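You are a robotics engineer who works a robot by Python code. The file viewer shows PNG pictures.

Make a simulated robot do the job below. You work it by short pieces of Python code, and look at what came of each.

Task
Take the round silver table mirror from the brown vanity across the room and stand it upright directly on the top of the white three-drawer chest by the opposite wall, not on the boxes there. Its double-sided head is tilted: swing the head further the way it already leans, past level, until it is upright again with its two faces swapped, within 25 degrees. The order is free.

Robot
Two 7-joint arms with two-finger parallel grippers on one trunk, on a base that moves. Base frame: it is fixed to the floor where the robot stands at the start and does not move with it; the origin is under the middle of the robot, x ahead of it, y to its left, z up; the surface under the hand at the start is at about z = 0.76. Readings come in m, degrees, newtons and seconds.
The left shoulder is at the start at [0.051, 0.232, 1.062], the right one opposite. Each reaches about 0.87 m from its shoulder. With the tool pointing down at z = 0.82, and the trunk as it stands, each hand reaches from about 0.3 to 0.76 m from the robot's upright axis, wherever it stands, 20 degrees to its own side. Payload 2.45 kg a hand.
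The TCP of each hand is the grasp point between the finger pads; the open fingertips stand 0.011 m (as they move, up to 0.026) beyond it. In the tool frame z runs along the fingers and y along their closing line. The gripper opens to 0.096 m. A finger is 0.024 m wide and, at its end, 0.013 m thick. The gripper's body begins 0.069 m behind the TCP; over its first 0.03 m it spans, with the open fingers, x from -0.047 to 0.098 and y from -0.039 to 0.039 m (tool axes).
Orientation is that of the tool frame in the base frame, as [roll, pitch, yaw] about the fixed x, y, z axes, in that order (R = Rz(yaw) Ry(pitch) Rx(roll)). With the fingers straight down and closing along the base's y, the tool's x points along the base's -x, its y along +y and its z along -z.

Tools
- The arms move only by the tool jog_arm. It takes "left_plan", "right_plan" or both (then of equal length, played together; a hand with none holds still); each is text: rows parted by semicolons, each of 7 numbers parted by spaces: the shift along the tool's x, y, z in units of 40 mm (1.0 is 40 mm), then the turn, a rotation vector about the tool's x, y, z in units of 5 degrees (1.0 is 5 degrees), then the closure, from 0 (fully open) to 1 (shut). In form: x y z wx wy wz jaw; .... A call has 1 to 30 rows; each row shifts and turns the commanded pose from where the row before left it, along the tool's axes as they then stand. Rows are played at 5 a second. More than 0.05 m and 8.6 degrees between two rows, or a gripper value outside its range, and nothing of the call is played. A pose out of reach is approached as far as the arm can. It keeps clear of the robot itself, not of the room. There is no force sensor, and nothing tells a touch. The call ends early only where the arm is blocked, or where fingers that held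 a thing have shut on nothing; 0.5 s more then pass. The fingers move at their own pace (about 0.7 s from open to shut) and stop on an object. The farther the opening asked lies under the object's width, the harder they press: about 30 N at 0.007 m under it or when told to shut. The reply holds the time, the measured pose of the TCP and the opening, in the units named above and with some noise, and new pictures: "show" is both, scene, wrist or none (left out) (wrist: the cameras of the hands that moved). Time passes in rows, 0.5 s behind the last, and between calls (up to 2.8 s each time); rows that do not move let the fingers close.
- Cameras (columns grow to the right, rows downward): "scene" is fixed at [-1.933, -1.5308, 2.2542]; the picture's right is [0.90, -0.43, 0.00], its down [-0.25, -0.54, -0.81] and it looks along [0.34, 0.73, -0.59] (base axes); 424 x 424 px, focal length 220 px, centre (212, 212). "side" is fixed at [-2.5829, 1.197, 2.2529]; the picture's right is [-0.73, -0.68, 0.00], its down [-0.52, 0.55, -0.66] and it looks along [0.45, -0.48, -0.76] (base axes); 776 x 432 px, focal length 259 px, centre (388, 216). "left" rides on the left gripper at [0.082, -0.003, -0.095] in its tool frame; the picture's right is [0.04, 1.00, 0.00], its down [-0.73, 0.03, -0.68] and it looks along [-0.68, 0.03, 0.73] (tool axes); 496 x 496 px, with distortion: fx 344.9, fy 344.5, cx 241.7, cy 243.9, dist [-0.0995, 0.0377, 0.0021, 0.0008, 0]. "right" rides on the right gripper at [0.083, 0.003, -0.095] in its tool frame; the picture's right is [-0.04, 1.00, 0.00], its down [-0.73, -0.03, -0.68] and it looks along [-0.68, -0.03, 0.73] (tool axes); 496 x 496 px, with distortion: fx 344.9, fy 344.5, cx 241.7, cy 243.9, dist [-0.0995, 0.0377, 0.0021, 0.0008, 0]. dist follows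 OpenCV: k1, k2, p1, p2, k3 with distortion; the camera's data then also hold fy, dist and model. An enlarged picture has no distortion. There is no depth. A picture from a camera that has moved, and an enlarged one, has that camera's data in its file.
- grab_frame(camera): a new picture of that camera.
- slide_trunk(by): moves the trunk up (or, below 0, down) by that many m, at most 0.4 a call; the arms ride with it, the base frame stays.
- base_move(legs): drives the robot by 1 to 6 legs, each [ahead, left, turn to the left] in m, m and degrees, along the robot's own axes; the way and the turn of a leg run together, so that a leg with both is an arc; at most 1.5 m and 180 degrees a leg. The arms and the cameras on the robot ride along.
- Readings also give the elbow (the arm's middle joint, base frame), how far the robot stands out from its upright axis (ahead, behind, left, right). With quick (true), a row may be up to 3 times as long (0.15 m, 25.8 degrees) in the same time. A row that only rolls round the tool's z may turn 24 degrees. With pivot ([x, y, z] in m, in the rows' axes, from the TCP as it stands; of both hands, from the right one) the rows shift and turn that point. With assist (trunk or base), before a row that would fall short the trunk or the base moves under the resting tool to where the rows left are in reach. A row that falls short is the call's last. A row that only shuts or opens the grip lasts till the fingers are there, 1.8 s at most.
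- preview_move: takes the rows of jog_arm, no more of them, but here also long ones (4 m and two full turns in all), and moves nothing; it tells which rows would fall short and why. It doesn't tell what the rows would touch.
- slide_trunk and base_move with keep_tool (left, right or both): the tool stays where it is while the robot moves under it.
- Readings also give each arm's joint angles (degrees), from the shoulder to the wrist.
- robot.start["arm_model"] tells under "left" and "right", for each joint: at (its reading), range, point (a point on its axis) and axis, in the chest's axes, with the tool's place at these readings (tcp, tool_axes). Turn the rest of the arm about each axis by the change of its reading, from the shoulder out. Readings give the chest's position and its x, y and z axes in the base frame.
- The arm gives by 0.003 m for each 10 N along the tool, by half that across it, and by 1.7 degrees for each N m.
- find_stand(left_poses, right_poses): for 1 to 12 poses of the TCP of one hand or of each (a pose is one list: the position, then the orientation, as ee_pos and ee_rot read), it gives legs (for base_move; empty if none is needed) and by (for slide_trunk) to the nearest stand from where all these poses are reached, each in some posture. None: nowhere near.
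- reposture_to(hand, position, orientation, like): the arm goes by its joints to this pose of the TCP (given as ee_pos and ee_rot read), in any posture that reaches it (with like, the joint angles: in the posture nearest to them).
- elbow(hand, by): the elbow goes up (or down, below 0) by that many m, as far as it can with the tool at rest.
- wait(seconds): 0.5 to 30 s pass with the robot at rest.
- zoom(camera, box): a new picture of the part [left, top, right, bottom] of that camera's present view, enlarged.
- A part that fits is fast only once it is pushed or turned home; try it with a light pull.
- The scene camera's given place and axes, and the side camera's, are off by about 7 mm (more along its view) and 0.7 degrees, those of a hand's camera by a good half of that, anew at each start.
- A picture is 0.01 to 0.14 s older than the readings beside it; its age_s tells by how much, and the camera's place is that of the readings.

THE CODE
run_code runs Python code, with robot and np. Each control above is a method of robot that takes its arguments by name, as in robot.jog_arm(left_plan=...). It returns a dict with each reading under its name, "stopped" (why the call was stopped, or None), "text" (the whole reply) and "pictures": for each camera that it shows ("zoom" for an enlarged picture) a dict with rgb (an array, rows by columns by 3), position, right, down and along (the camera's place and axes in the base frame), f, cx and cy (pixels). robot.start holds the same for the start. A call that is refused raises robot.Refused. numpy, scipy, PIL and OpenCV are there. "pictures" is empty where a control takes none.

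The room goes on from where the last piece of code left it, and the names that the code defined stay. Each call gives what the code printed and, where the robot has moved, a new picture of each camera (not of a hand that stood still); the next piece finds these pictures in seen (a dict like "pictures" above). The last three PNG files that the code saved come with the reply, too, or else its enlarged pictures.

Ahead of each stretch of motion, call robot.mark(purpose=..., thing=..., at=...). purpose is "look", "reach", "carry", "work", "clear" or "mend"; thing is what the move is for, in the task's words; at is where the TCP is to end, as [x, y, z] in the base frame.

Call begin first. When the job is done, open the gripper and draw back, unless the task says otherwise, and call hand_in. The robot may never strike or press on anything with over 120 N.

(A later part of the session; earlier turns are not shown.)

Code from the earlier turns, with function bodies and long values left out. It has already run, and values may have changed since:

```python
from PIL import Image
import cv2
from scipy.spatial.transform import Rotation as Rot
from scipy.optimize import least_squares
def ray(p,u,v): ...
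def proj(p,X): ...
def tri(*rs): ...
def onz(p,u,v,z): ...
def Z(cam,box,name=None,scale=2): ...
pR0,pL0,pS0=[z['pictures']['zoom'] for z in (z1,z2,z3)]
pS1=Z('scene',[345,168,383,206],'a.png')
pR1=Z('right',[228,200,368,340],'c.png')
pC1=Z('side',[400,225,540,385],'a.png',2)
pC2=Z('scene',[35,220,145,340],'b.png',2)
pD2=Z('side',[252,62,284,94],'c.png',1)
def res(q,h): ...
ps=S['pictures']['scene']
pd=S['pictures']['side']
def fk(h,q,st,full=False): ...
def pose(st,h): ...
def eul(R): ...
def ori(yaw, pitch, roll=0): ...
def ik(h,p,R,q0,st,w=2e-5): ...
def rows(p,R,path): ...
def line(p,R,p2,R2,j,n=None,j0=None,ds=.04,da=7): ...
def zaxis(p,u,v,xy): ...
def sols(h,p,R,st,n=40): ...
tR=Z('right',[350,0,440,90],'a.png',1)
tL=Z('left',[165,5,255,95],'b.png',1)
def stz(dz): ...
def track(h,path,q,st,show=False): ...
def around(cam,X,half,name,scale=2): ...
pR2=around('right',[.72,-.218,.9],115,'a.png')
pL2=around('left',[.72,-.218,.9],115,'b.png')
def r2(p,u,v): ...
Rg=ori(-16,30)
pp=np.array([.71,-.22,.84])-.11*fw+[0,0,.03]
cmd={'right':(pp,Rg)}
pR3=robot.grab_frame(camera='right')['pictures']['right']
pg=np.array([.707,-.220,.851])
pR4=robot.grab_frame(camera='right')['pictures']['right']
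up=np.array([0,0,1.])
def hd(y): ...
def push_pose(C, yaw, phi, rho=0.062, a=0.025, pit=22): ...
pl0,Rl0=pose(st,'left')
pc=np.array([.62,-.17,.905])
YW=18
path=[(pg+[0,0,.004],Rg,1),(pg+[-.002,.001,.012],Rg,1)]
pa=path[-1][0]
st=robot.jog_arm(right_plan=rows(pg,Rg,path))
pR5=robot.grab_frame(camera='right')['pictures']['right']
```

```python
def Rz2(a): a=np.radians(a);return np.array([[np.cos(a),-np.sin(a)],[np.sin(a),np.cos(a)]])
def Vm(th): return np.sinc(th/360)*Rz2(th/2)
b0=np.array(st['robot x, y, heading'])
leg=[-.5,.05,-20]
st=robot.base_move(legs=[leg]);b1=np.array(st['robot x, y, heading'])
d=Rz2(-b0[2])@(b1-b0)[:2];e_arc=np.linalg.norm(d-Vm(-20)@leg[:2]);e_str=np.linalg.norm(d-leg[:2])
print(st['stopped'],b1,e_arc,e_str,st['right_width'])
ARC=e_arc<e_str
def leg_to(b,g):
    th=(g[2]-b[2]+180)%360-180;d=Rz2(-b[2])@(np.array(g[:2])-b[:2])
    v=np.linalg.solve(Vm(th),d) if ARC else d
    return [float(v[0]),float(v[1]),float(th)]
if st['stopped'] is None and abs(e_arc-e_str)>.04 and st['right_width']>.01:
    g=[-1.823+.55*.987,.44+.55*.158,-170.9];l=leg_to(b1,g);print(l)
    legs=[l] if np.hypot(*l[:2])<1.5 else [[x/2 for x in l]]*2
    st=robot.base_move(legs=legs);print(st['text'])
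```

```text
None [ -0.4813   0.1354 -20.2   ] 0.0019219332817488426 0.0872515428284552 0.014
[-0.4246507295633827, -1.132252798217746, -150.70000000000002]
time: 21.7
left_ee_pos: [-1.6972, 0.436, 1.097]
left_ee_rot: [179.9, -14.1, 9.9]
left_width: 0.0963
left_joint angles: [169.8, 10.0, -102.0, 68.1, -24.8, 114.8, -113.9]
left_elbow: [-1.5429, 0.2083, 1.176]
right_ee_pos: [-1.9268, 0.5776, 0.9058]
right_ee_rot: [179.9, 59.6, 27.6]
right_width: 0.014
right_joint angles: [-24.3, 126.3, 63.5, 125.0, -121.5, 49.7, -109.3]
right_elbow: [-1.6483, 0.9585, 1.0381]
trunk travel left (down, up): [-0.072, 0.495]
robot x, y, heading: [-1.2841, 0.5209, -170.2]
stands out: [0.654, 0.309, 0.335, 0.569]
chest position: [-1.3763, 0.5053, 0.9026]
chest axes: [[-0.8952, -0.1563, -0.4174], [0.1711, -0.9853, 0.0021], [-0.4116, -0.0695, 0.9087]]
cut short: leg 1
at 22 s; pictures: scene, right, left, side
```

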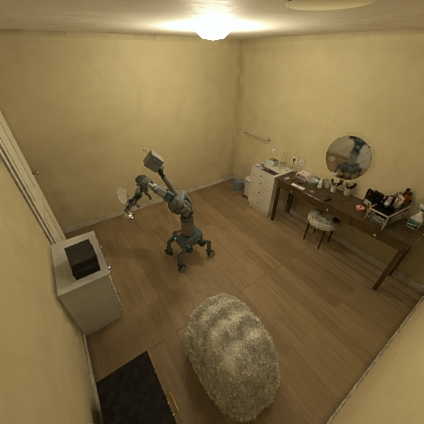

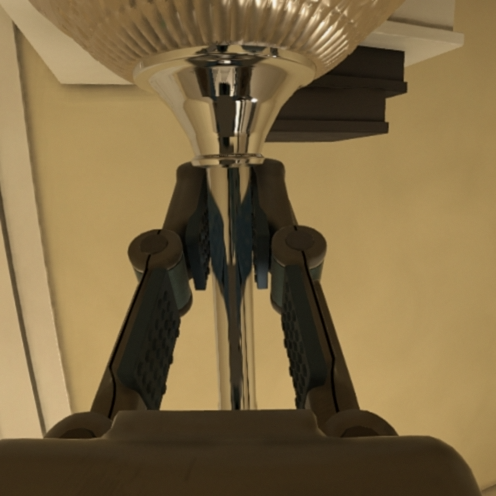

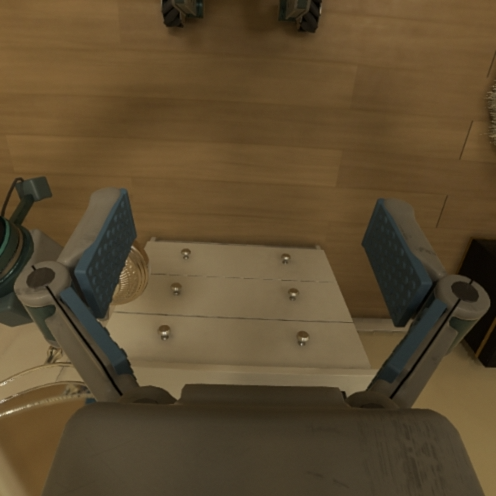

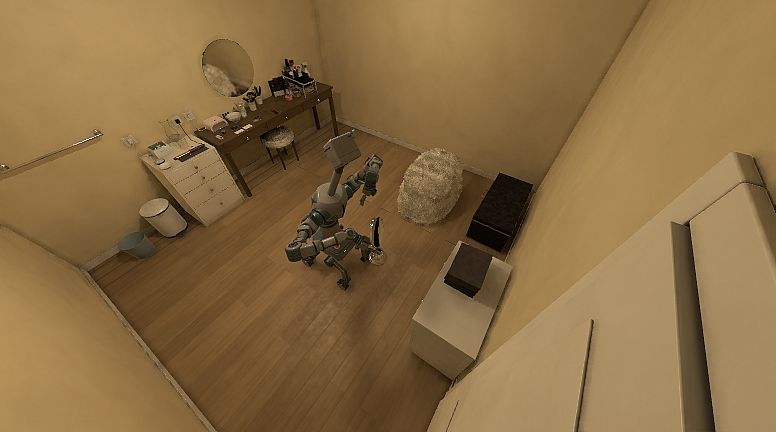

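```python
print(st['stopped'])
qR=Z('right',[0,0,496,160],'a.png',3)
qR=Z('right',[260,0,480,220],'a.png',2)
qL=Z('left',[100,220,400,400],'b.png',2)
Z('scene',[270,140,424,260],'c.png',2)
fR=seen['right'];fL=seen['left']
print('FR',tri(ray(fR,463,43),r2(pC1,719,83),r2(pC2,565,381)))
print('BL',tri(ray(fR,60,84),r2(pC1,803,728),r2(pC2,150,178)))
```

```text
None
FR (array([-2.2073, -0.0118,  0.6622]), [0.0086, 0.013, 0.0111])
BL (array([-2.7134,  0.6254,  0.6649]), [0.0121, 0.0108, 0.0147])
at 22 s; pictures: a.png, b.png, c.png
```

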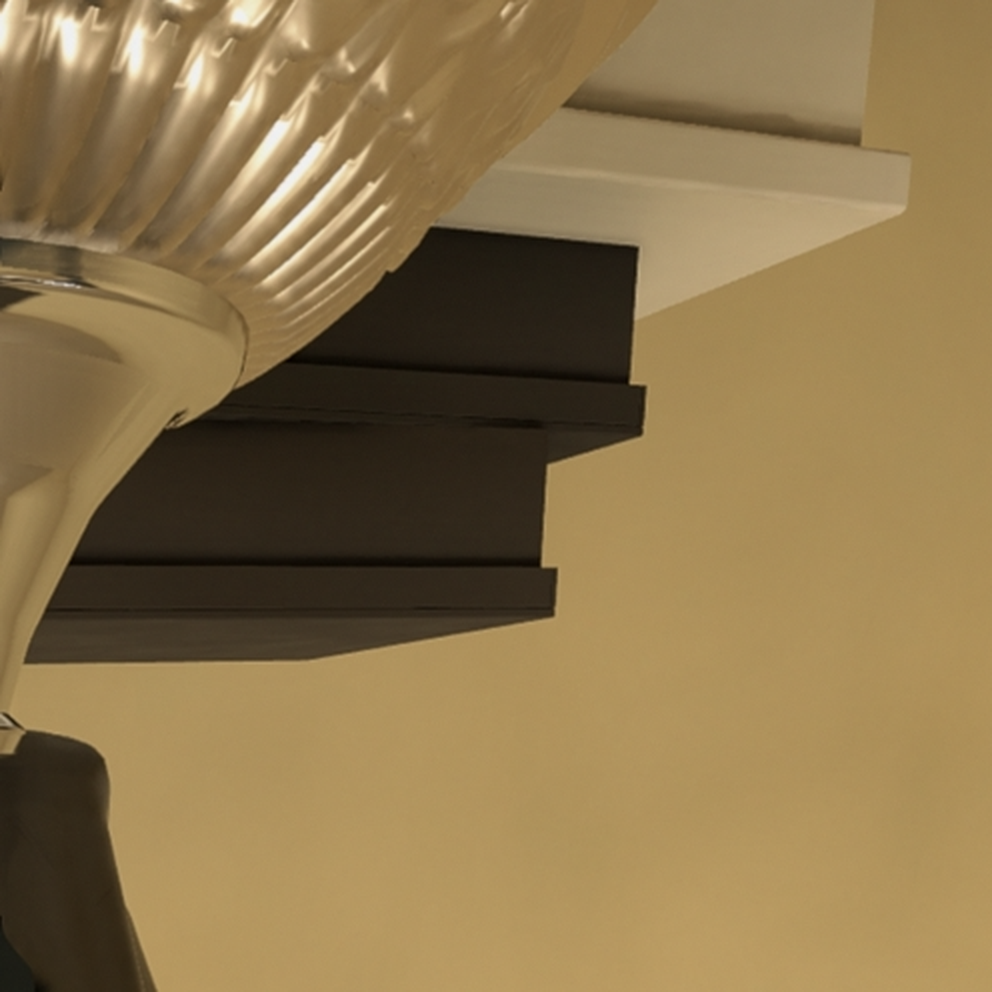

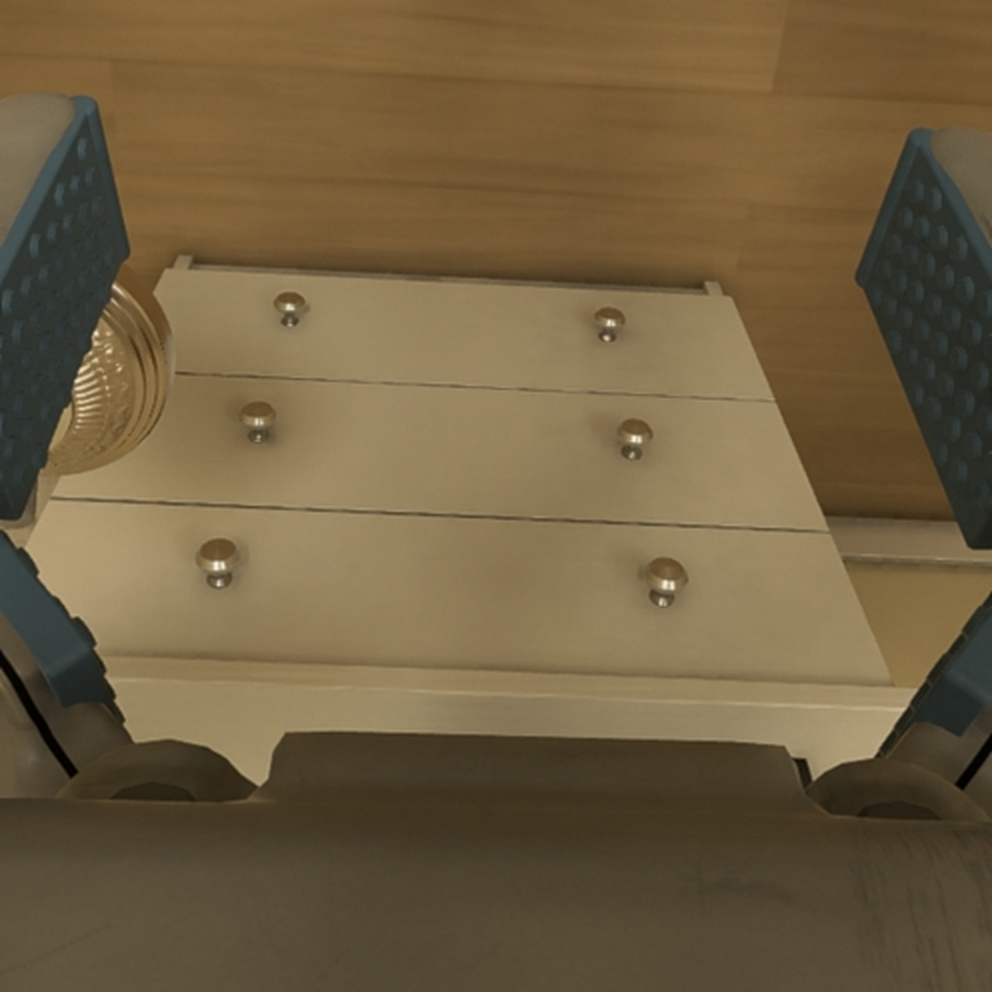

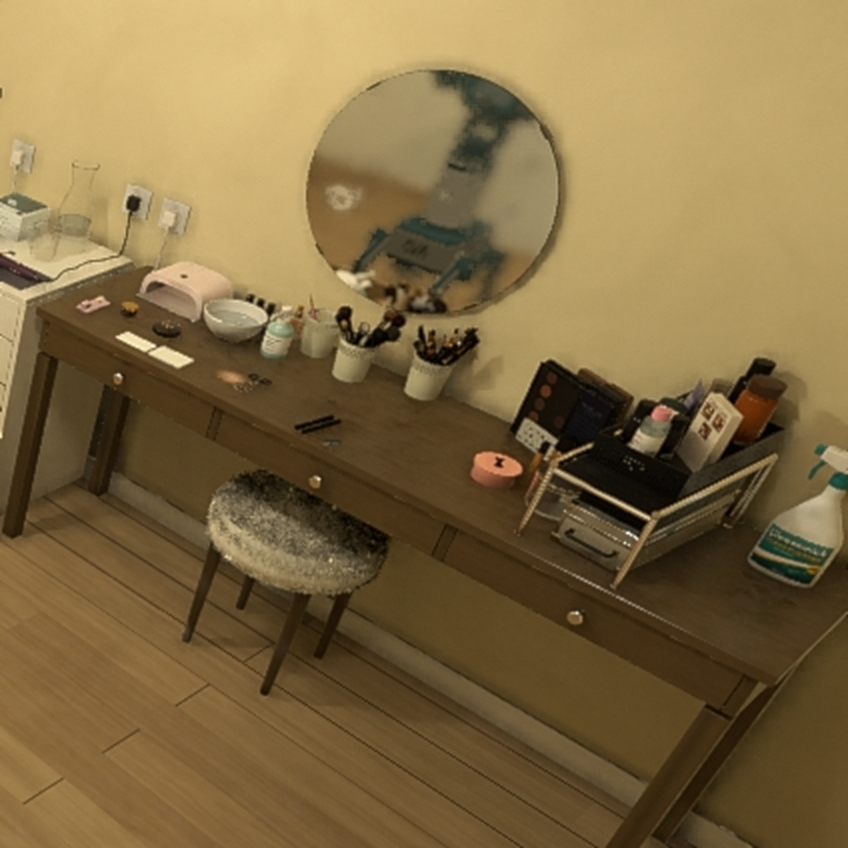

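```python
def h2(c,p,u,v): return (c,p,u/2,v/2)
R_,L_,S_,D_='right','left','scene','side'
OBS={
'FR':[h2(R_,qR,908,190),h2(D_,pC1,719,83),h2(S_,pC2,565,381)],
'FL':[h2(D_,pC1,464,505),h2(S_,pC2,449,76)],
'BR':[h2(D_,pC1,1006,223),h2(S_,pC2,197,540)],
'BL':[(R_,fR,60,84),h2(D_,pC1,803,728),h2(S_,pC2,150,178)],
'boxlow':[h2(R_,qR,638,247),h2(L_,qL,806,758),h2(S_,pC2,501,354)],
'bt1':[h2(R_,qR,554,616),h2(D_,pC1,733,94),h2(S_,pC2,474,250)],
'bt2':[h2(R_,qR,312,659),h2(D_,pC1,900,163),h2(S_,pC2,287,330)],
'bt3':[h2(D_,pC1,652,260),h2(S_,pC2,414,132)],
'bt4':[h2(D_,pC1,834,343),h2(S_,pC2,241,200)],
'k1':[h2(L_,qL,218,553),h2(S_,pC2,502,188)],'k2':[h2(L_,qL,667,575),h2(S_,pC2,560,340)],
'k3':[h2(L_,qL,258,415),h2(S_,pC2,536,273)],'k4':[h2(L_,qL,635,432),h2(S_,pC2,596,427)],
'k5':[h2(L_,qL,290,303),h2(S_,pC2,570,360)],'k6':[h2(L_,qL,610,319),h2(S_,pC2,630,513)],
'floor':[h2(L_,qL,718,281),h2(S_,pC2,657,680)],
'stemtop':[h2(R_,pR1,456,243),h2(R_,pR2,498,556),h2(R_,pR3,490,602),h2(L_,pL2,243,540),h2(S_,pS1,393,460)],
'star':[(R_,pR0,87,174),h2(R_,pR2,232,322),h2(R_,pR3,283,183),h2(R_,pR4,158,170),h2(S_,pS1,478,762)],
'knobB':[h2(R_,pR1,66,450),h2(R_,pR2,210,784),h2(S_,pS1,604,392)],
'knobA':[(R_,pR0,404,397),(L_,pL0,290,370),(D_,pD2,238,214)],
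'stick':[(R_,tR,196,222),(L_,tL,227,440)],
}
cams=[R_,L_,S_,D_]
def corr(p,x):
    M=np.stack([p['right'],p['down'],p['along']],1);M2=M@Rot.from_rotvec(x[:3]).as_matrix()
    q=dict(p);q['right'],q['down'],q['along']=M2.T;q['position']=p['position']+M@x[3:];return q
def BA(OBS,top):
    names=list(OBS);X0=np.array([tri(*[ray(p,u,v) for c,p,u,v in OBS[n]])[0] for n in names])
    def f(x):
        cp=dict(zip(cams,x[:24].reshape(4,6)));X=dict(zip(names,x[24:].reshape(-1,3)));r=[]
        for c in cams:
            k=.55 if c in (R_,L_) else 1;r+=list(cp[c][:3]/np.radians(.5*k))+list(cp[c][3:]/(.005*k))
        for n in names:
            for c,p,u,v in OBS[n]:
                o,d=ray(corr(p,cp[c]),u,v);r+=list(np.cross(X[n]-o,d)/.002)
        r.append(X['floor'][2]/.003);zs=np.array([X[n][2] for n in top]);r+=list((zs-zs.mean())/.001)
        return np.array(r)
    s=least_squares(f,np.r_[np.zeros(24),X0.ravel()],loss='soft_l1')
    return dict(zip(cams,s.x[:24].reshape(4,6))),dict(zip(names,s.x[24:].reshape(-1,3))),s
CP,XP,s=BA(OBS,['FR','FL','BR','BL','boxlow'])
for c in cams: print(c,np.degrees(CP[c][:3]),CP[c][3:])
for n in XP: print(n,XP[n],tri(*[ray(corr(p,CP[c]),u,v) for c,p,u,v in OBS[n]])[1])
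a,b=r2(corr(pR2,CP[R_]),365,372),r2(corr(pR2,CP[R_]),750,322);nrm=np.cross(a[1],b[1])
for p,uv in ((pR3,(665,100)),(pR3,(925,70)),(pR4,(790,35)),(pR4,(985,10))):
    o,d=r2(corr(p,CP[R_]),*uv);print('vanity back edge',o+d*((a[0]-o)@nrm)/(d@nrm))
```

```text
right [0.018  0.2444 0.1407] [ 0.0034 -0.0004  0.0058]
left [-0.1883 -0.4233 -0.1607] [-0.0016 -0.0001 -0.0028]
scene [ 0.5749  0.2555 -0.0048] [-0.002  -0.0023  0.003 ]
side [0.2924 0.2839 0.0758] [-0.0024 -0.0032  0.0006]
FR [-2.1989 -0.0073  0.6776] [0.0014, 0.0014, 0.0009]
FL [-2.3064  0.6821  0.679 ] [0.0007, 0.0007]
BR [-2.5911 -0.0678  0.679 ] [0.001, 0.001]
BL [-2.6987  0.6223  0.679 ] [0.0008, 0.0007, 0.0003]
boxlow [-2.2662  0.0654  0.6801] [0.0017, 0.0013, 0.0008]
bt1 [-2.257   0.1086  0.8266] [0.002, 0.0008, 0.0021]
bt2 [-2.4584  0.0615  0.8286] [0.0003, 0.001, 0.0011]
bt3 [-2.3162  0.3708  0.8266] [0.0013, 0.0013]
bt4 [-2.5178  0.3219  0.8294] [0.0002, 0.0002]
k1 [-2.2674  0.5145  0.5708] [0.0021, 0.0021]
k2 [-2.2152  0.1686  0.5713] [0.0004, 0.0004]
k3 [-2.2683  0.5132  0.3868] [0.0006, 0.0006]
k4 [-2.2154  0.1679  0.3847] [0.001, 0.001]
k5 [-2.2701  0.5126  0.1787] [0.0002, 0.0002]
k6 [-2.2165  0.1675  0.1797] [0.0009, 0.0009]
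floor [-2.2376  0.     -0.0009] [0.001, 0.001]
stemtop [ 0.7078 -0.2155  0.9357] [0.0001, 0.0006, 0.0003, 0.0003, 0.0006]
star [ 0.7448 -0.3054  0.7824] [0.0005, 0.0003, 0.0007, 0.0004, 0.0007]
knobB [ 0.6792 -0.3105  1.0311] [0.0005, 0.0005, 0.0003]
knobA [ 0.73   -0.1223  1.0349] [0.0005, 0.0001, 0.0004]
stick [ 0.4399 -0.0601  0.7686] [0.0011, 0.0011]
vanity back edge [ 0.7947 -0.1609  0.755 ]
vanity back edge [ 0.7766 -0.0727  0.7597]
vanity back edge [ 0.793  -0.1557  0.7559]
vanity back edge [ 0.7836 -0.1169  0.7593]
at 22 s; pictures: none, as the robot has not moved
```

```python
u_=XP['FL']-XP['FR'];u_[2]=0;u_/=np.linalg.norm(u_);n_=np.cross(up,u_)
tgt=XP['FR']+.55*u_+.17*n_;tgt[2]=.77;print(tgt)
robot.mark(purpose='carry',thing='round silver table mirror, to the top of the white three-drawer chest',at=[float(x) for x in tgt])
b=np.array(st['robot x, y, heading']);d=Rz2(-b[2])@(tgt-np.array(st['right_ee_pos']))[:2];print(d)
st=robot.base_move(legs=[[float(d[0]),float(d[1]),0]]);print(st['stopped'],st['text'])
wD=Z('side',[380,265,520,375],'a.png',2)
wS=Z('scene',[35,190,135,290],'b.png',2)
wL=Z('left',[0,130,290,420],'c.png',2)
```

```text
[-2.4516  0.51    0.77  ]
[ 0.5287 -0.0227]
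None time: 25.1
left_ee_pos: [-2.2207, 0.3677, 1.0962]
left_ee_rot: [179.9, -14.1, 10.0]
left_width: 0.0963
left_joint angles: [169.8, 9.7, -102.0, 67.9, -24.8, 114.9, -113.8]
left_elbow: [-2.0656, 0.1412, 1.1746]
right_ee_pos: [-2.4508, 0.51, 0.9037]
right_ee_rot: [179.8, 59.8, 27.7]
right_width: 0.014
right_joint angles: [-24.3, 126.0, 63.4, 125.0, -121.5, 49.5, -109.4]
right_elbow: [-2.1721, 0.8868, 1.0328]
trunk travel left (down, up): [-0.072, 0.495]
robot x, y, heading: [-1.8079, 0.4499, -170.1]
stands out: [0.655, 0.3, 0.334, 0.57]
chest position: [-1.902, 0.4375, 0.9041]
chest axes: [[-0.8947, -0.1575, -0.418], [0.1724, -0.985, 0.002], [-0.4121, -0.0703, 0.9084]]
at 25 s; pictures: scene, right, left, side, a.png, b.png, c.png
```

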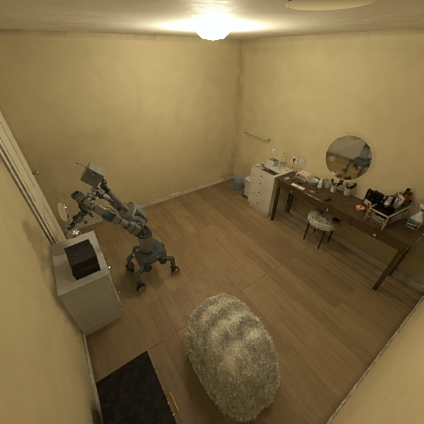

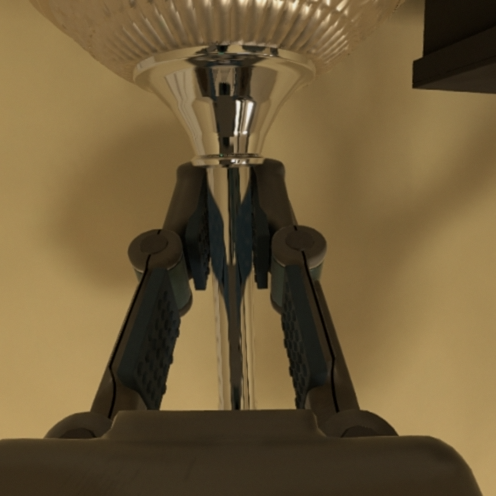

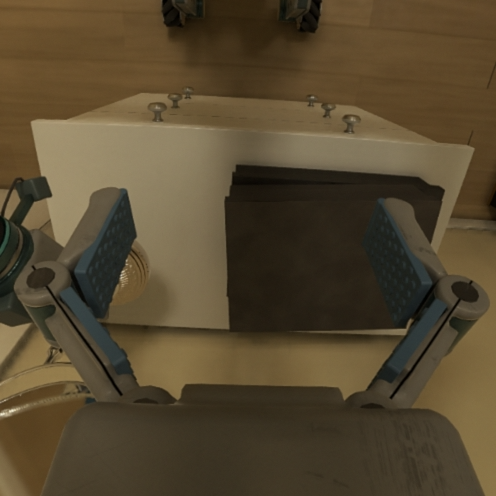

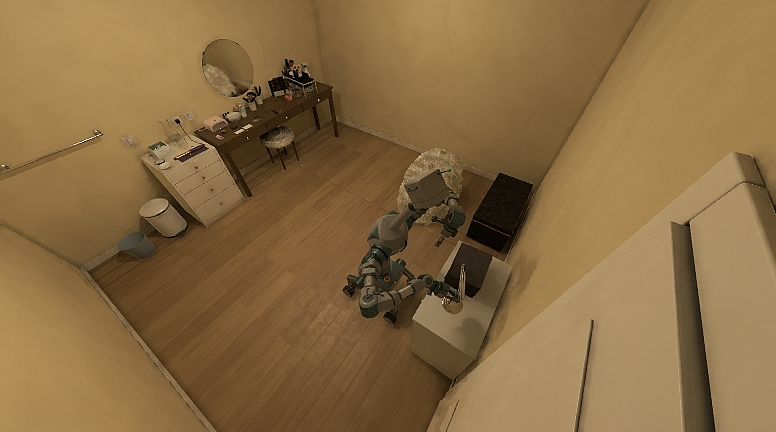

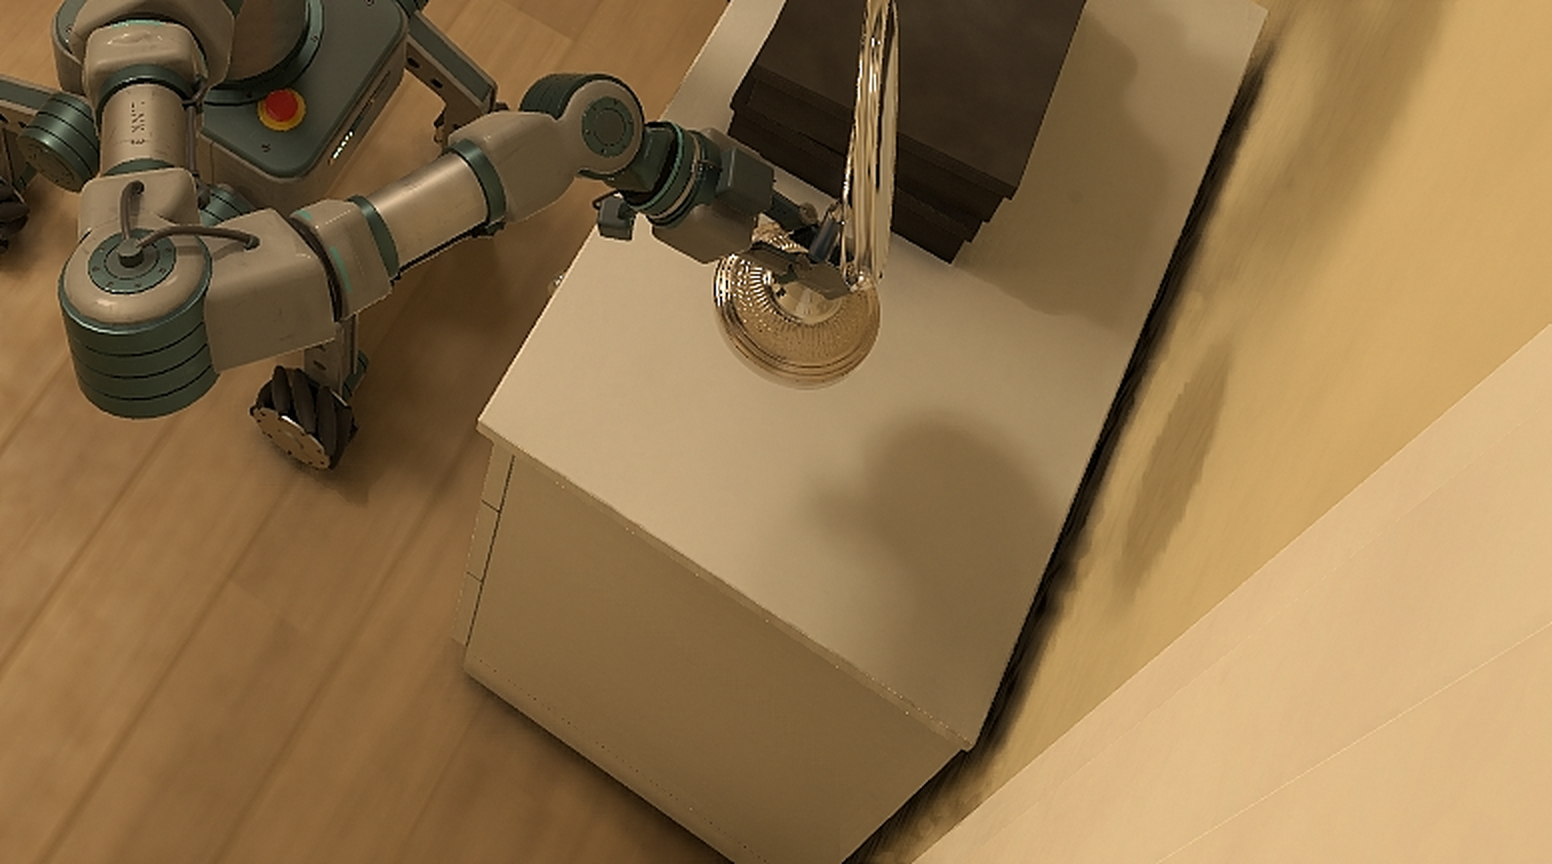

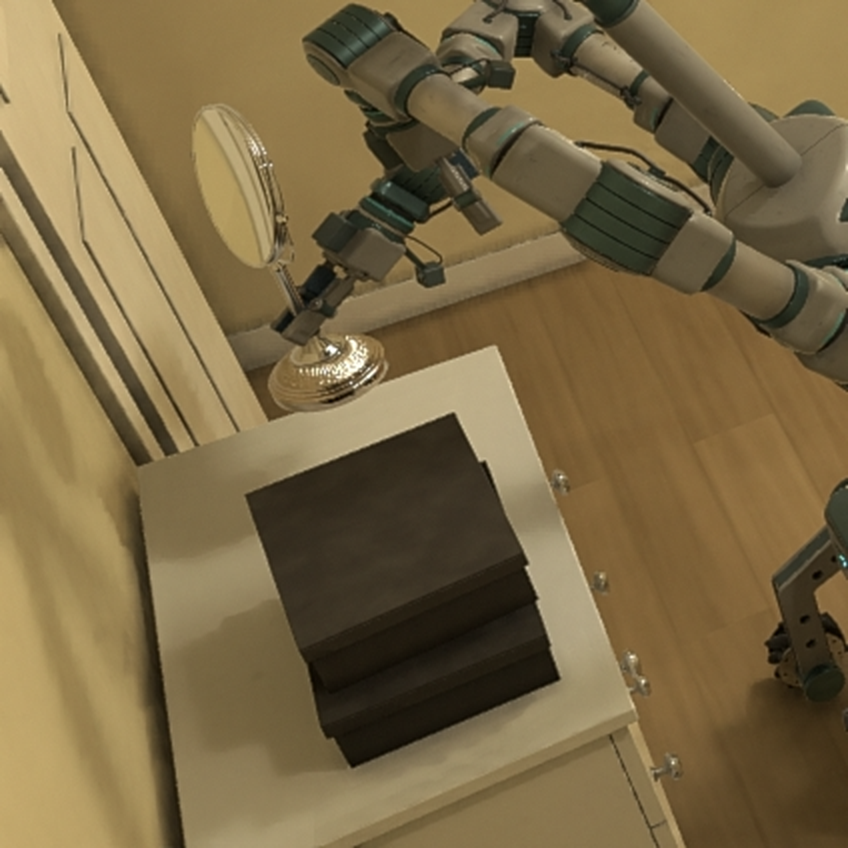

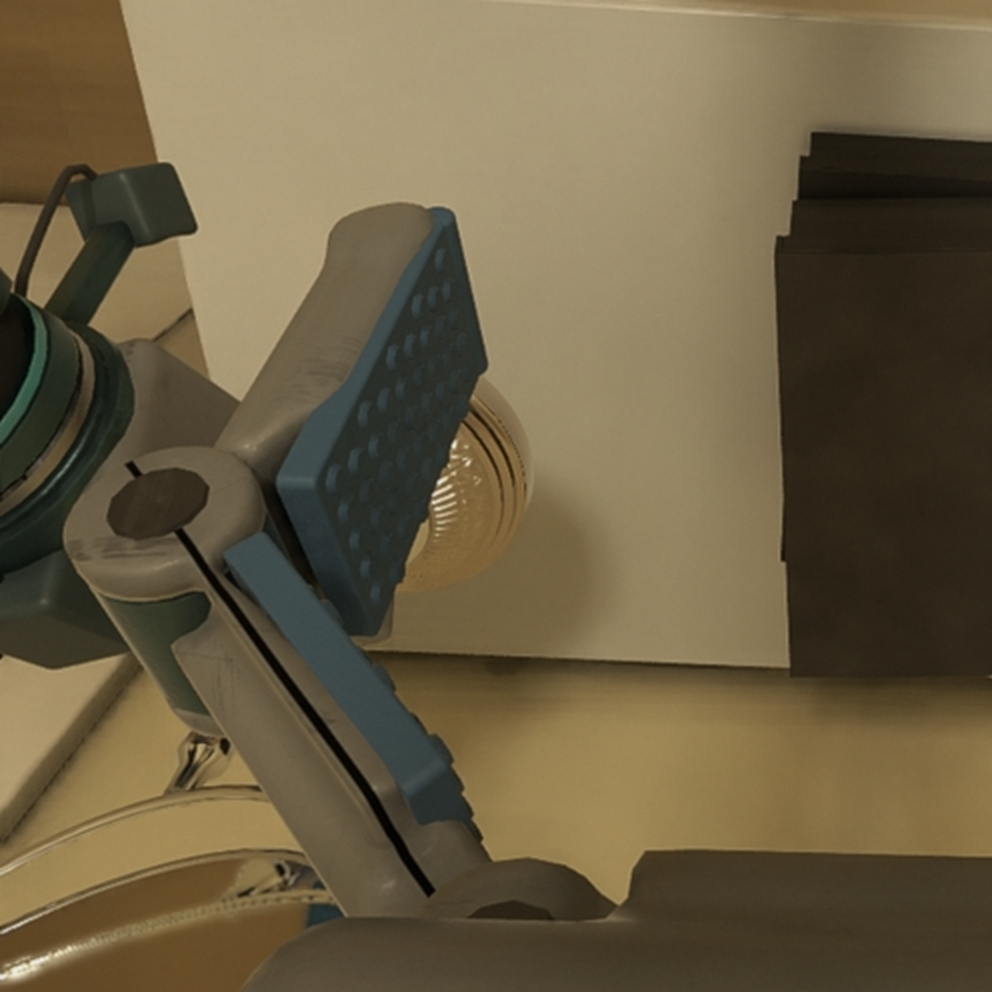

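```python
gL=seen['left'];gR=seen['right']
OBS['FL'].append((L_,gL,31,121));OBS['FR'].append((L_,gL,474.5,148));OBS['bt3'].append(h2(L_,wL,776,252));OBS['bt4'].append(h2(L_,wL,791,676))
OBS['bt4'].append((R_,gR,412.5,88))
OBS['k1'].append((L_,gL,157,107));OBS['k2'].append((L_,gL,352,119))
CP,XP,s=BA(OBS,['FR','FL','BR','BL','boxlow'])
for n in ['FR','FL','BR','BL','bt3','bt4','k1','k2','stemtop','knobA','knobB']: print(n,XP[n],tri(*[ray(corr(p,CP[c]),u,v) for c,p,u,v in OBS[n]])[1])
pr0,Rr0=pose(st,'right');yw=eul(Rr0)[2]+180;print(yw)
X=np.array([pr0[0],pr0[1],.77]);C=X+.183*up
print(track('right',line(pr0,Rr0,X,Rr0,1),np.array(st['right_joint angles']),st))
pl0,Rl0=pose(st,'left')
for pit in (22,32):
    sw=[push_pose(C,yw,ph,pit=pit) for ph in np.linspace(-20,162,10)]
    pre=sw[0][0]-.08*sw[0][1][:,2]
    lp=line(pl0,Rl0,pre,sw[0][1],1,n=8)+sw
    q,e=track('left',lp,np.array(st['left_joint angles']),st,True)
    rp=line(pr0,Rr0,X,Rr0,1,n=4);rp+=[rp[-1]]*len(lp)
    print(robot.preview_move(right_plan=rows(pr0,Rr0,rp),left_plan=rows(pl0,Rl0,[(pl0,Rl0,0)]*4+lp))['text'])
```

```text
FR [-2.2006 -0.0093  0.6763] [0.0013, 0.0008, 0.0012, 0.0009]
FL [-2.3088  0.6807  0.6776] [0.0005, 0.0008, 0.0005]
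BR [-2.5932 -0.07    0.6777] [0.0007, 0.0007]
BL [-2.7015  0.6215  0.6776] [0.0016, 0.0011, 0.0008]
bt3 [-2.3185  0.3689  0.8256] [0.0017, 0.0011, 0.0008]
bt4 [-2.521   0.3218  0.8271] [0.0018, 0.0007, 0.0005, 0.0017]
k1 [-2.2699  0.5127  0.5694] [0.0019, 0.0021, 0.0013]
k2 [-2.2161  0.1661  0.5707] [0.0006, 0.0012, 0.0008]
stemtop [ 0.7076 -0.2151  0.9362] [0.0002, 0.0005, 0.0003, 0.0002, 0.0006]
knobA [ 0.7297 -0.1221  1.0353] [0.0006, 0.0004, 0.0002]
knobB [ 0.6791 -0.31    1.0314] [0.0005, 0.0005, 0.0004]
207.7
(array([ -44.24  ,  125.0977,   60.5422,  128.1731, -151.7597,   49.0302,
        -93.739 ]), np.float64(3.3614432160564477e-06))
[-2.245  0.371  1.09 ] [ 168.   13. -102.   70.  -27.  106. -114.] 0.0 [-2.07  0.12  1.17]
[-2.269  0.374  1.085] [ 166.   16. -101.   72.  -28.   97. -114.] 0.0 [-2.08  0.1   1.16]
[-2.293  0.377  1.079] [ 164.   20. -100.   75.  -30.   88. -113.] 0.0 [-2.08  0.08  1.15]
[-2.317  0.38   1.073] [ 161.   23. -100.   79.  -32.   78. -113.] 0.0 [-2.08  0.06  1.13]
[-2.341  0.383  1.067] [ 158.   26.  -99.   83.  -34.   67. -112.] 0.0 [-2.09  0.04  1.12]
[-2.365  0.386  1.062] [ 155.   29.  -98.   86.  -36.   56. -112.] 0.0 [-2.09  0.02  1.1 ]
[-2.389  0.39   1.056] [ 152.   31.  -98.   89.  -38.   45. -112.] 0.0 [-2.1   0.01  1.08]
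[-2.413  0.393  1.05 ] [ 148.   32.  -98.   92.  -40.   34. -113.] 0.0 [-2.1   0.    1.06]
[-2.448  0.458  1.02 ] [ 145.   22. -100.   85.  -42.   28. -112.] 0.0 [-2.14  0.06  1.06]
[-2.429  0.468  1.024] [ 148.   22. -102.   89.  -42.   25. -109.] 0.0 [-2.13  0.06  1.07]
[-2.409  0.479  1.02 ] [ 154.   21. -108.   95.  -43.   18. -101.] 0.0 [-2.12  0.06  1.1 ]
[-2.391  0.488  1.009] [ 162.   19. -116.  101.  -42.   10.  -95.] 0.0 [-2.09  0.08  1.13]
[-2.378  0.495  0.992] [ 168.   15. -124.  106.  -39.    1.  -92.] 0.0 [-2.08  0.1   1.16]
[-2.371  0.499  0.972] [ 170.   13. -126.  110.   -3.   -5. -125.] 0.0001 [-2.07  0.12  1.17]
[-2.371  0.499  0.95 ] [ 170.   11. -128.  112.   -2.  -11. -124.] 0.0 [-2.07  0.13  1.17]
[-2.377  0.496  0.93 ] [ 169.    9. -130.  113.   -1.  -15. -125.] 0.0 [-2.08  0.13  1.17]
[-2.389  0.49   0.913] [ 168.    8. -131.  113.    0.  -18. -125.] 0.0 [-2.09  0.14  1.16]
[-2.406  0.482  0.903] [ 166.    7. -132.  111.    0.  -19. -125.] 0.0 [-2.1   0.14  1.15]
left hand would fall short: row 18 (row 18: joint 1 at its end (1 is at the shoulder); short by 0.01 m and 1.0 degrees; another posture of the arm reaches the last pose; with assist the robot looks for a place from which the rows are in reach)
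[-2.245  0.372  1.092] [ 168.   12. -102.   68.  -27.  108. -114.] 0.0 [-2.08  0.13  1.17]
[-2.27   0.376  1.089] [ 166.   14. -102.   69.  -28.  100. -114.] 0.0 [-2.08  0.11  1.16]
[-2.294  0.38   1.085] [ 164.   16. -101.   71.  -30.   92. -113.] 0.0 [-2.08  0.1   1.15]
[-2.319  0.384  1.081] [ 162.   19. -100.   73.  -32.   84. -113.] 0.0 [-2.09  0.08  1.14]
[-2.343  0.388  1.078] [ 160.   21. -100.   75.  -34.   75. -112.] 0.0 [-2.09  0.07  1.13]
[-2.368  0.392  1.074] [ 158.   23.  -99.   78.  -36.   66. -112.] 0.0 [-2.1   0.06  1.12]
[-2.392  0.396  1.07 ] [ 155.   25.  -99.   80.  -38.   57. -111.] 0.0 [-2.1   0.05  1.11]
[-2.417  0.4    1.066] [ 152.   26.  -99.   82.  -40.   47. -111.] 0.0 [-2.11  0.04  1.09]
[-2.448  0.46   1.024] [ 148.   17. -101.   77.  -42.   41. -110.] 0.0 [-2.14  0.08  1.08]
[-2.429  0.47   1.028] [ 151.   17. -102.   81.  -42.   38. -107.] 0.0 [-2.13  0.08  1.09]
[-2.41   0.48   1.024] [ 155.   18. -106.   88.  -44.   33.  -99.] 0.0 [-2.12  0.08  1.11]
[-2.392  0.49   1.013] [ 160.   17. -111.   94.  -45.   27.  -92.] 0.0 [-2.1   0.09  1.13]
[-2.379  0.496  0.996] [ 165.   15. -116.   99.  -47.   20.  -85.] 0.0 [-2.09  0.1   1.15]
[-2.372  0.5    0.975] [ 170.   12. -123.  103.  -47.   12.  -79.] 0.0 [-2.07  0.12  1.17]
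[-2.372  0.501  0.954] [ 170.   11. -124.  106.  -69.    9.  -55.] 0.0001 [-2.07  0.13  1.17]
[-2.379  0.498  0.933] [ 166.   11. -123.  107.  -96.   12.  -30.] 0.0 [-2.09  0.13  1.16]
[-2.391  0.491  0.917] [ 162.   12. -120.  107. -106.   17.  -22.] 0.0 [-2.11  0.12  1.14]
[-2.407  0.483  0.907] [ 159.   13. -120.  106. -110.   19.  -20.] 0.0 [-2.12  0.11  1.13]
every row is in reach
at 25 s; pictures: scene, side
```

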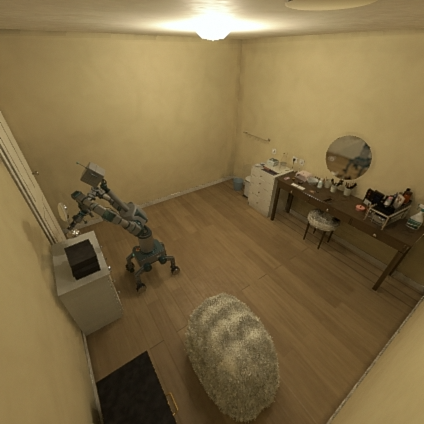

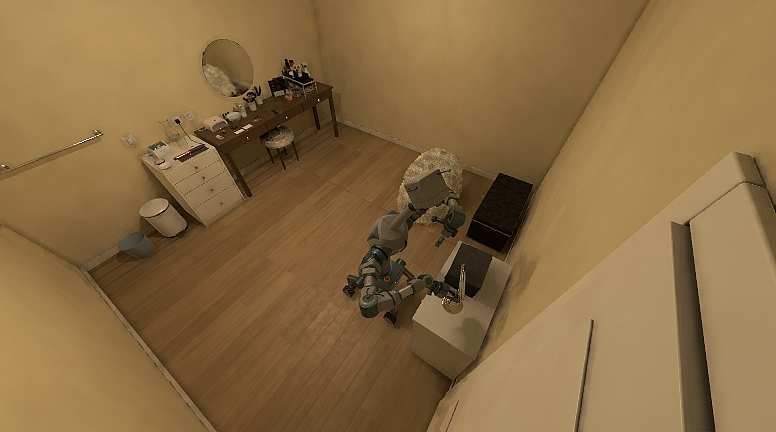

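```python
X=np.array([pr0[0],pr0[1],.769])
robot.mark(purpose='carry',thing='round silver table mirror, onto the top of the white three-drawer chest',at=[float(x) for x in X])
path=[(np.array([X[0],X[1],z]),Rr0,1) for z in (.896,.88,.86,.84,.82,.803,.79,.782,.777,.774,.771,.769)]
st=robot.jog_arm(right_plan=rows(pr0,Rr0,path));print(st['text'])
wD=around('side',X+[0,0,.02],26,'a.png')
wS=around('scene',X+[0,0,.08],26,'b.png')
wL=around('left',X-[0,0,.08],60,'c.png')
```

```text
time: 27.8
left_ee_pos: [-2.2205, 0.366, 1.0969]
left_ee_rot: [179.9, -14.0, 10.0]
left_width: 0.0963
left_joint angles: [169.7, 9.8, -102.0, 68.0, -24.8, 114.8, -113.8]
left_elbow: [-2.0631, 0.1391, 1.1762]
right_ee_pos: [-2.4489, 0.509, 0.7703]
right_ee_rot: [179.7, 59.9, 27.7]
right_width: 0.014
right_joint angles: [-42.9, 125.5, 59.6, 128.7, -151.6, 49.2, -93.0]
right_elbow: [-2.2032, 0.8852, 0.9685]
right joints allow a turn about the tool's z of: [280.0, -110.0]
trunk travel left (down, up): [-0.072, 0.495]
robot x, y, heading: [-1.8078, 0.4499, -170.1]
stands out: [0.654, 0.3, 0.334, 0.573]
chest position: [-1.8994, 0.4359, 0.9032]
chest axes: [[-0.8955, -0.1575, -0.4161], [0.1724, -0.985, 0.002], [-0.4102, -0.07, 0.9093]]
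at 28 s; pictures: scene, right, side, a.png, b.png, c.png
```

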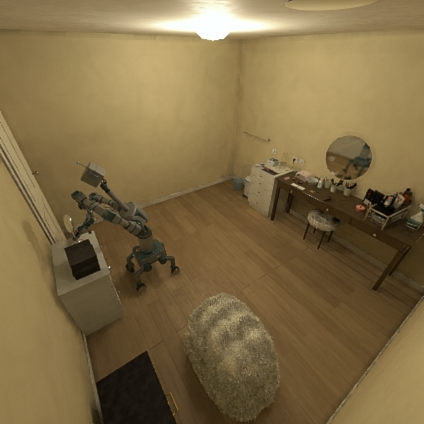

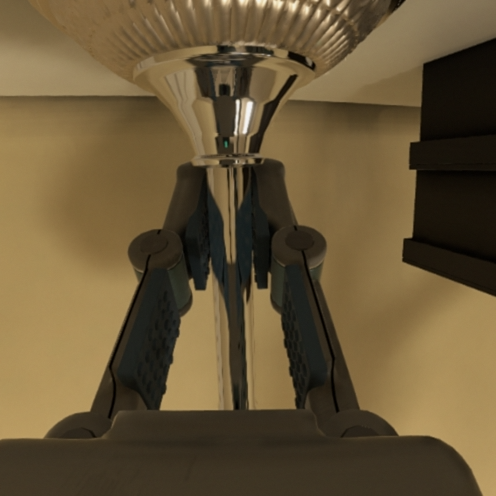

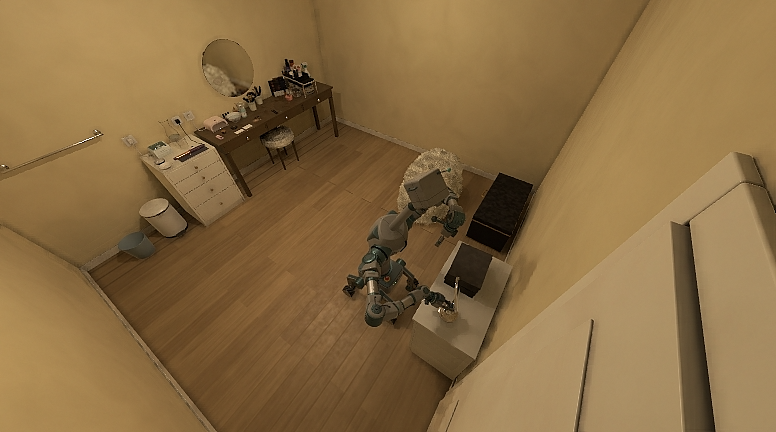

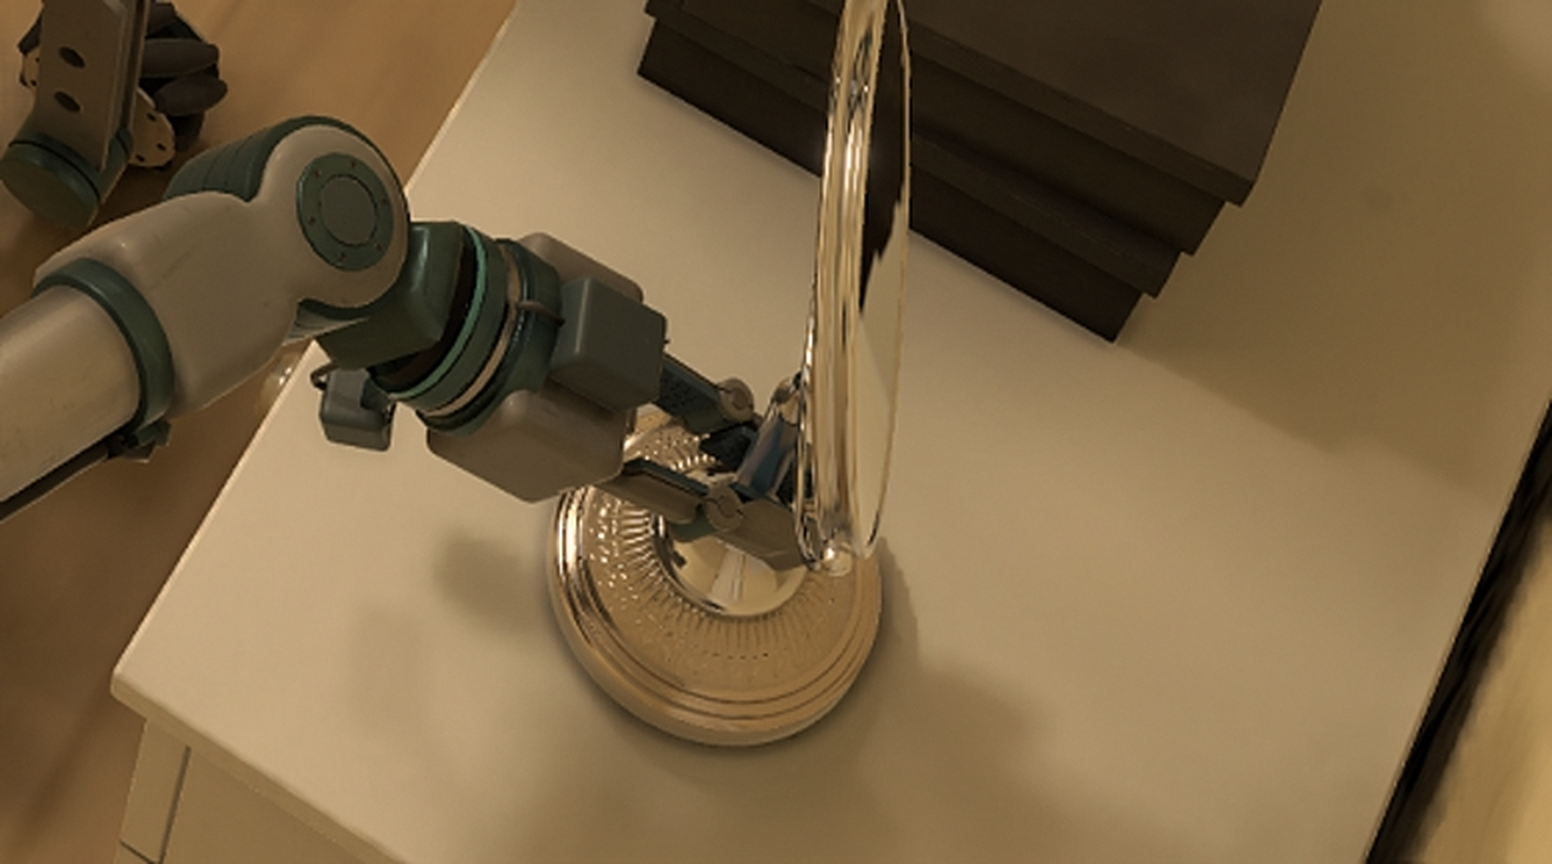

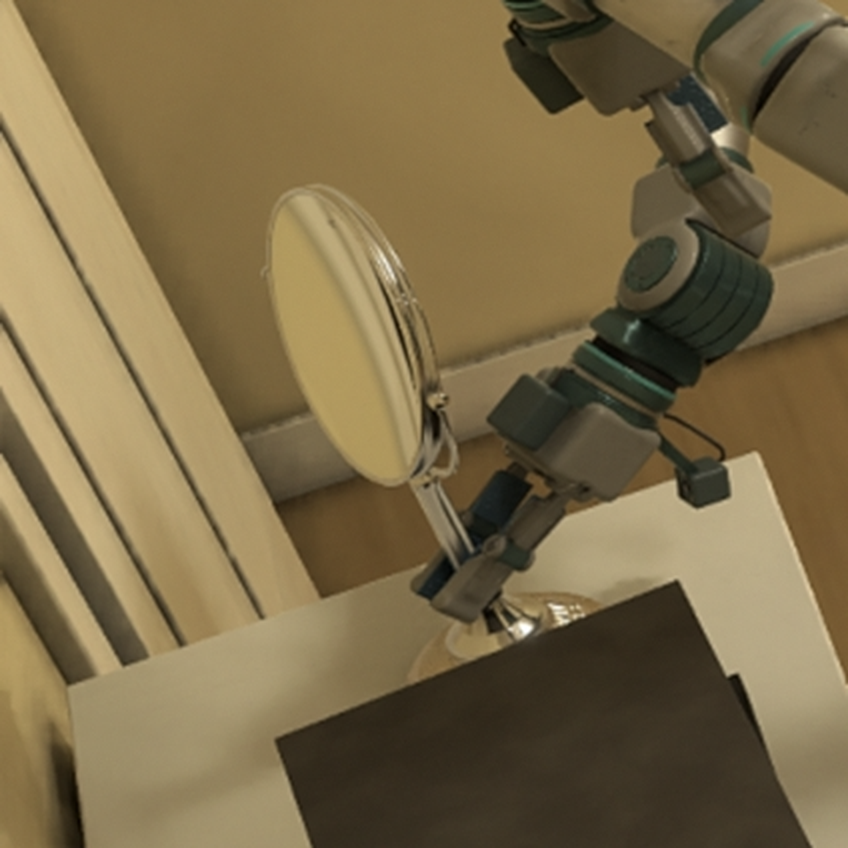

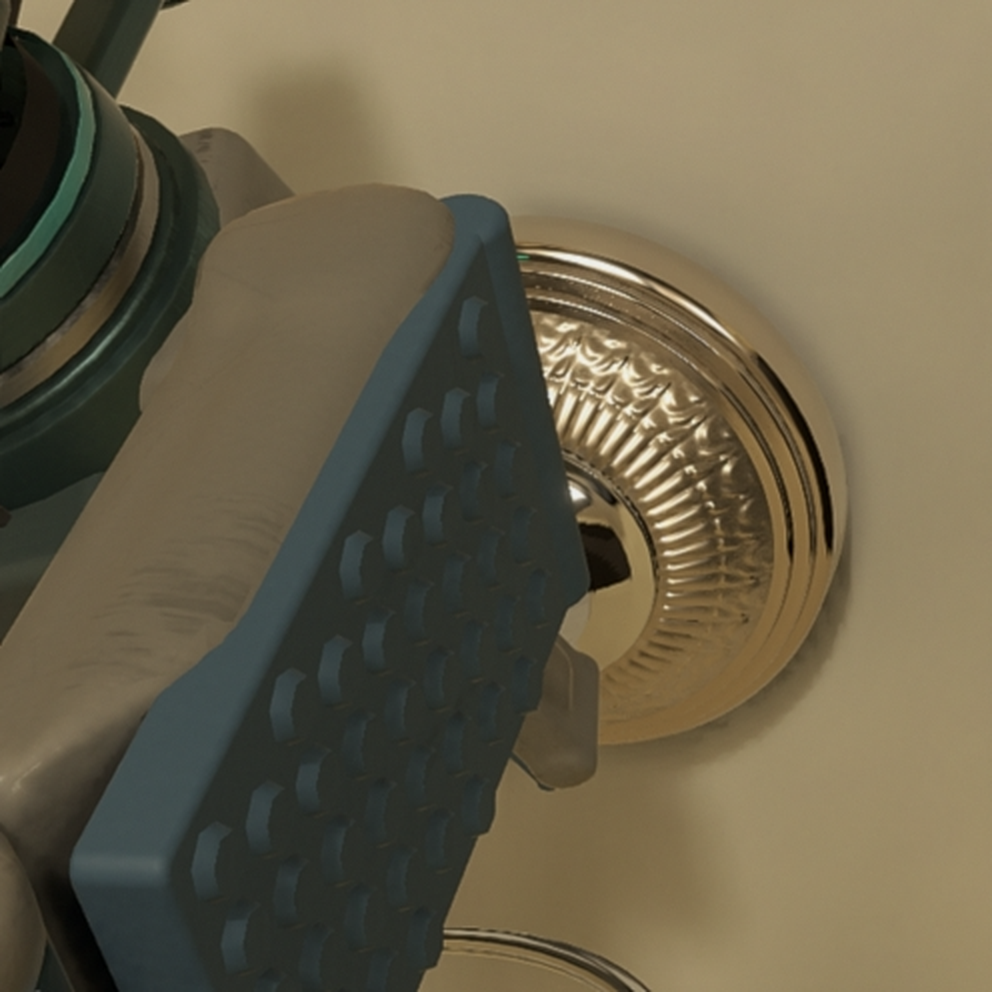

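```python
cD,cS=corr(wD,CP[D_]),corr(wS,CP[S_])
pr1,Rr1=pose(st,'right');C=np.array([-2.4498,.5095,.7700+.183]);f_=hd(yw);l_=hd(yw+90)
print('right knob',tri(r2(cD,828,562),r2(cS,268,268)),C-.1*l_)
def circ(C,th,r=.09,h=0):
    s=np.radians(th);e=np.cos(s)*up-np.sin(s)*f_;n=np.cross(l_,e);t=np.linspace(0,2*np.pi,73)[:,None]
    return C+h*n+r*(np.cos(t)*e+np.sin(t)*l_)
def draw(p,curves,name,sc=2):
    im=cv2.resize(p['rgb'],None,fx=sc,fy=sc,interpolation=cv2.INTER_CUBIC)
    for P,col in curves:
        for u,v in proj(p,P)*sc: cv2.circle(im,(int(u),int(v)),2,col,-1)
    Image.fromarray(im).save(name)
blk=np.array([pr1+Rr1@[-.047,y,z] for y in (-.018,.018) for z in np.linspace(-.069,-.125,8)])
cv=[(circ(C,15,h=.006),(255,0,0)),(circ(C,15,h=-.006),(0,255,0)),(np.array([C+l_*a for a in np.linspace(-.1,.1,11)]),(0,0,255)),(blk,(255,0,255)),(circ(np.array([C[0],C[1],.677]),90,.062),(0,255,255))]
draw(cD,cv,'a.png');draw(cS,cv,'b.png');draw(corr(wL,CP[L_]),cv,'c.png')
```

```text
right knob (array([-2.4959,  0.5981,  0.9543]), [0.0012, 0.0012]) [-2.4963  0.598   0.953 ]
at 28 s; pictures: a.png, b.png, c.png
```

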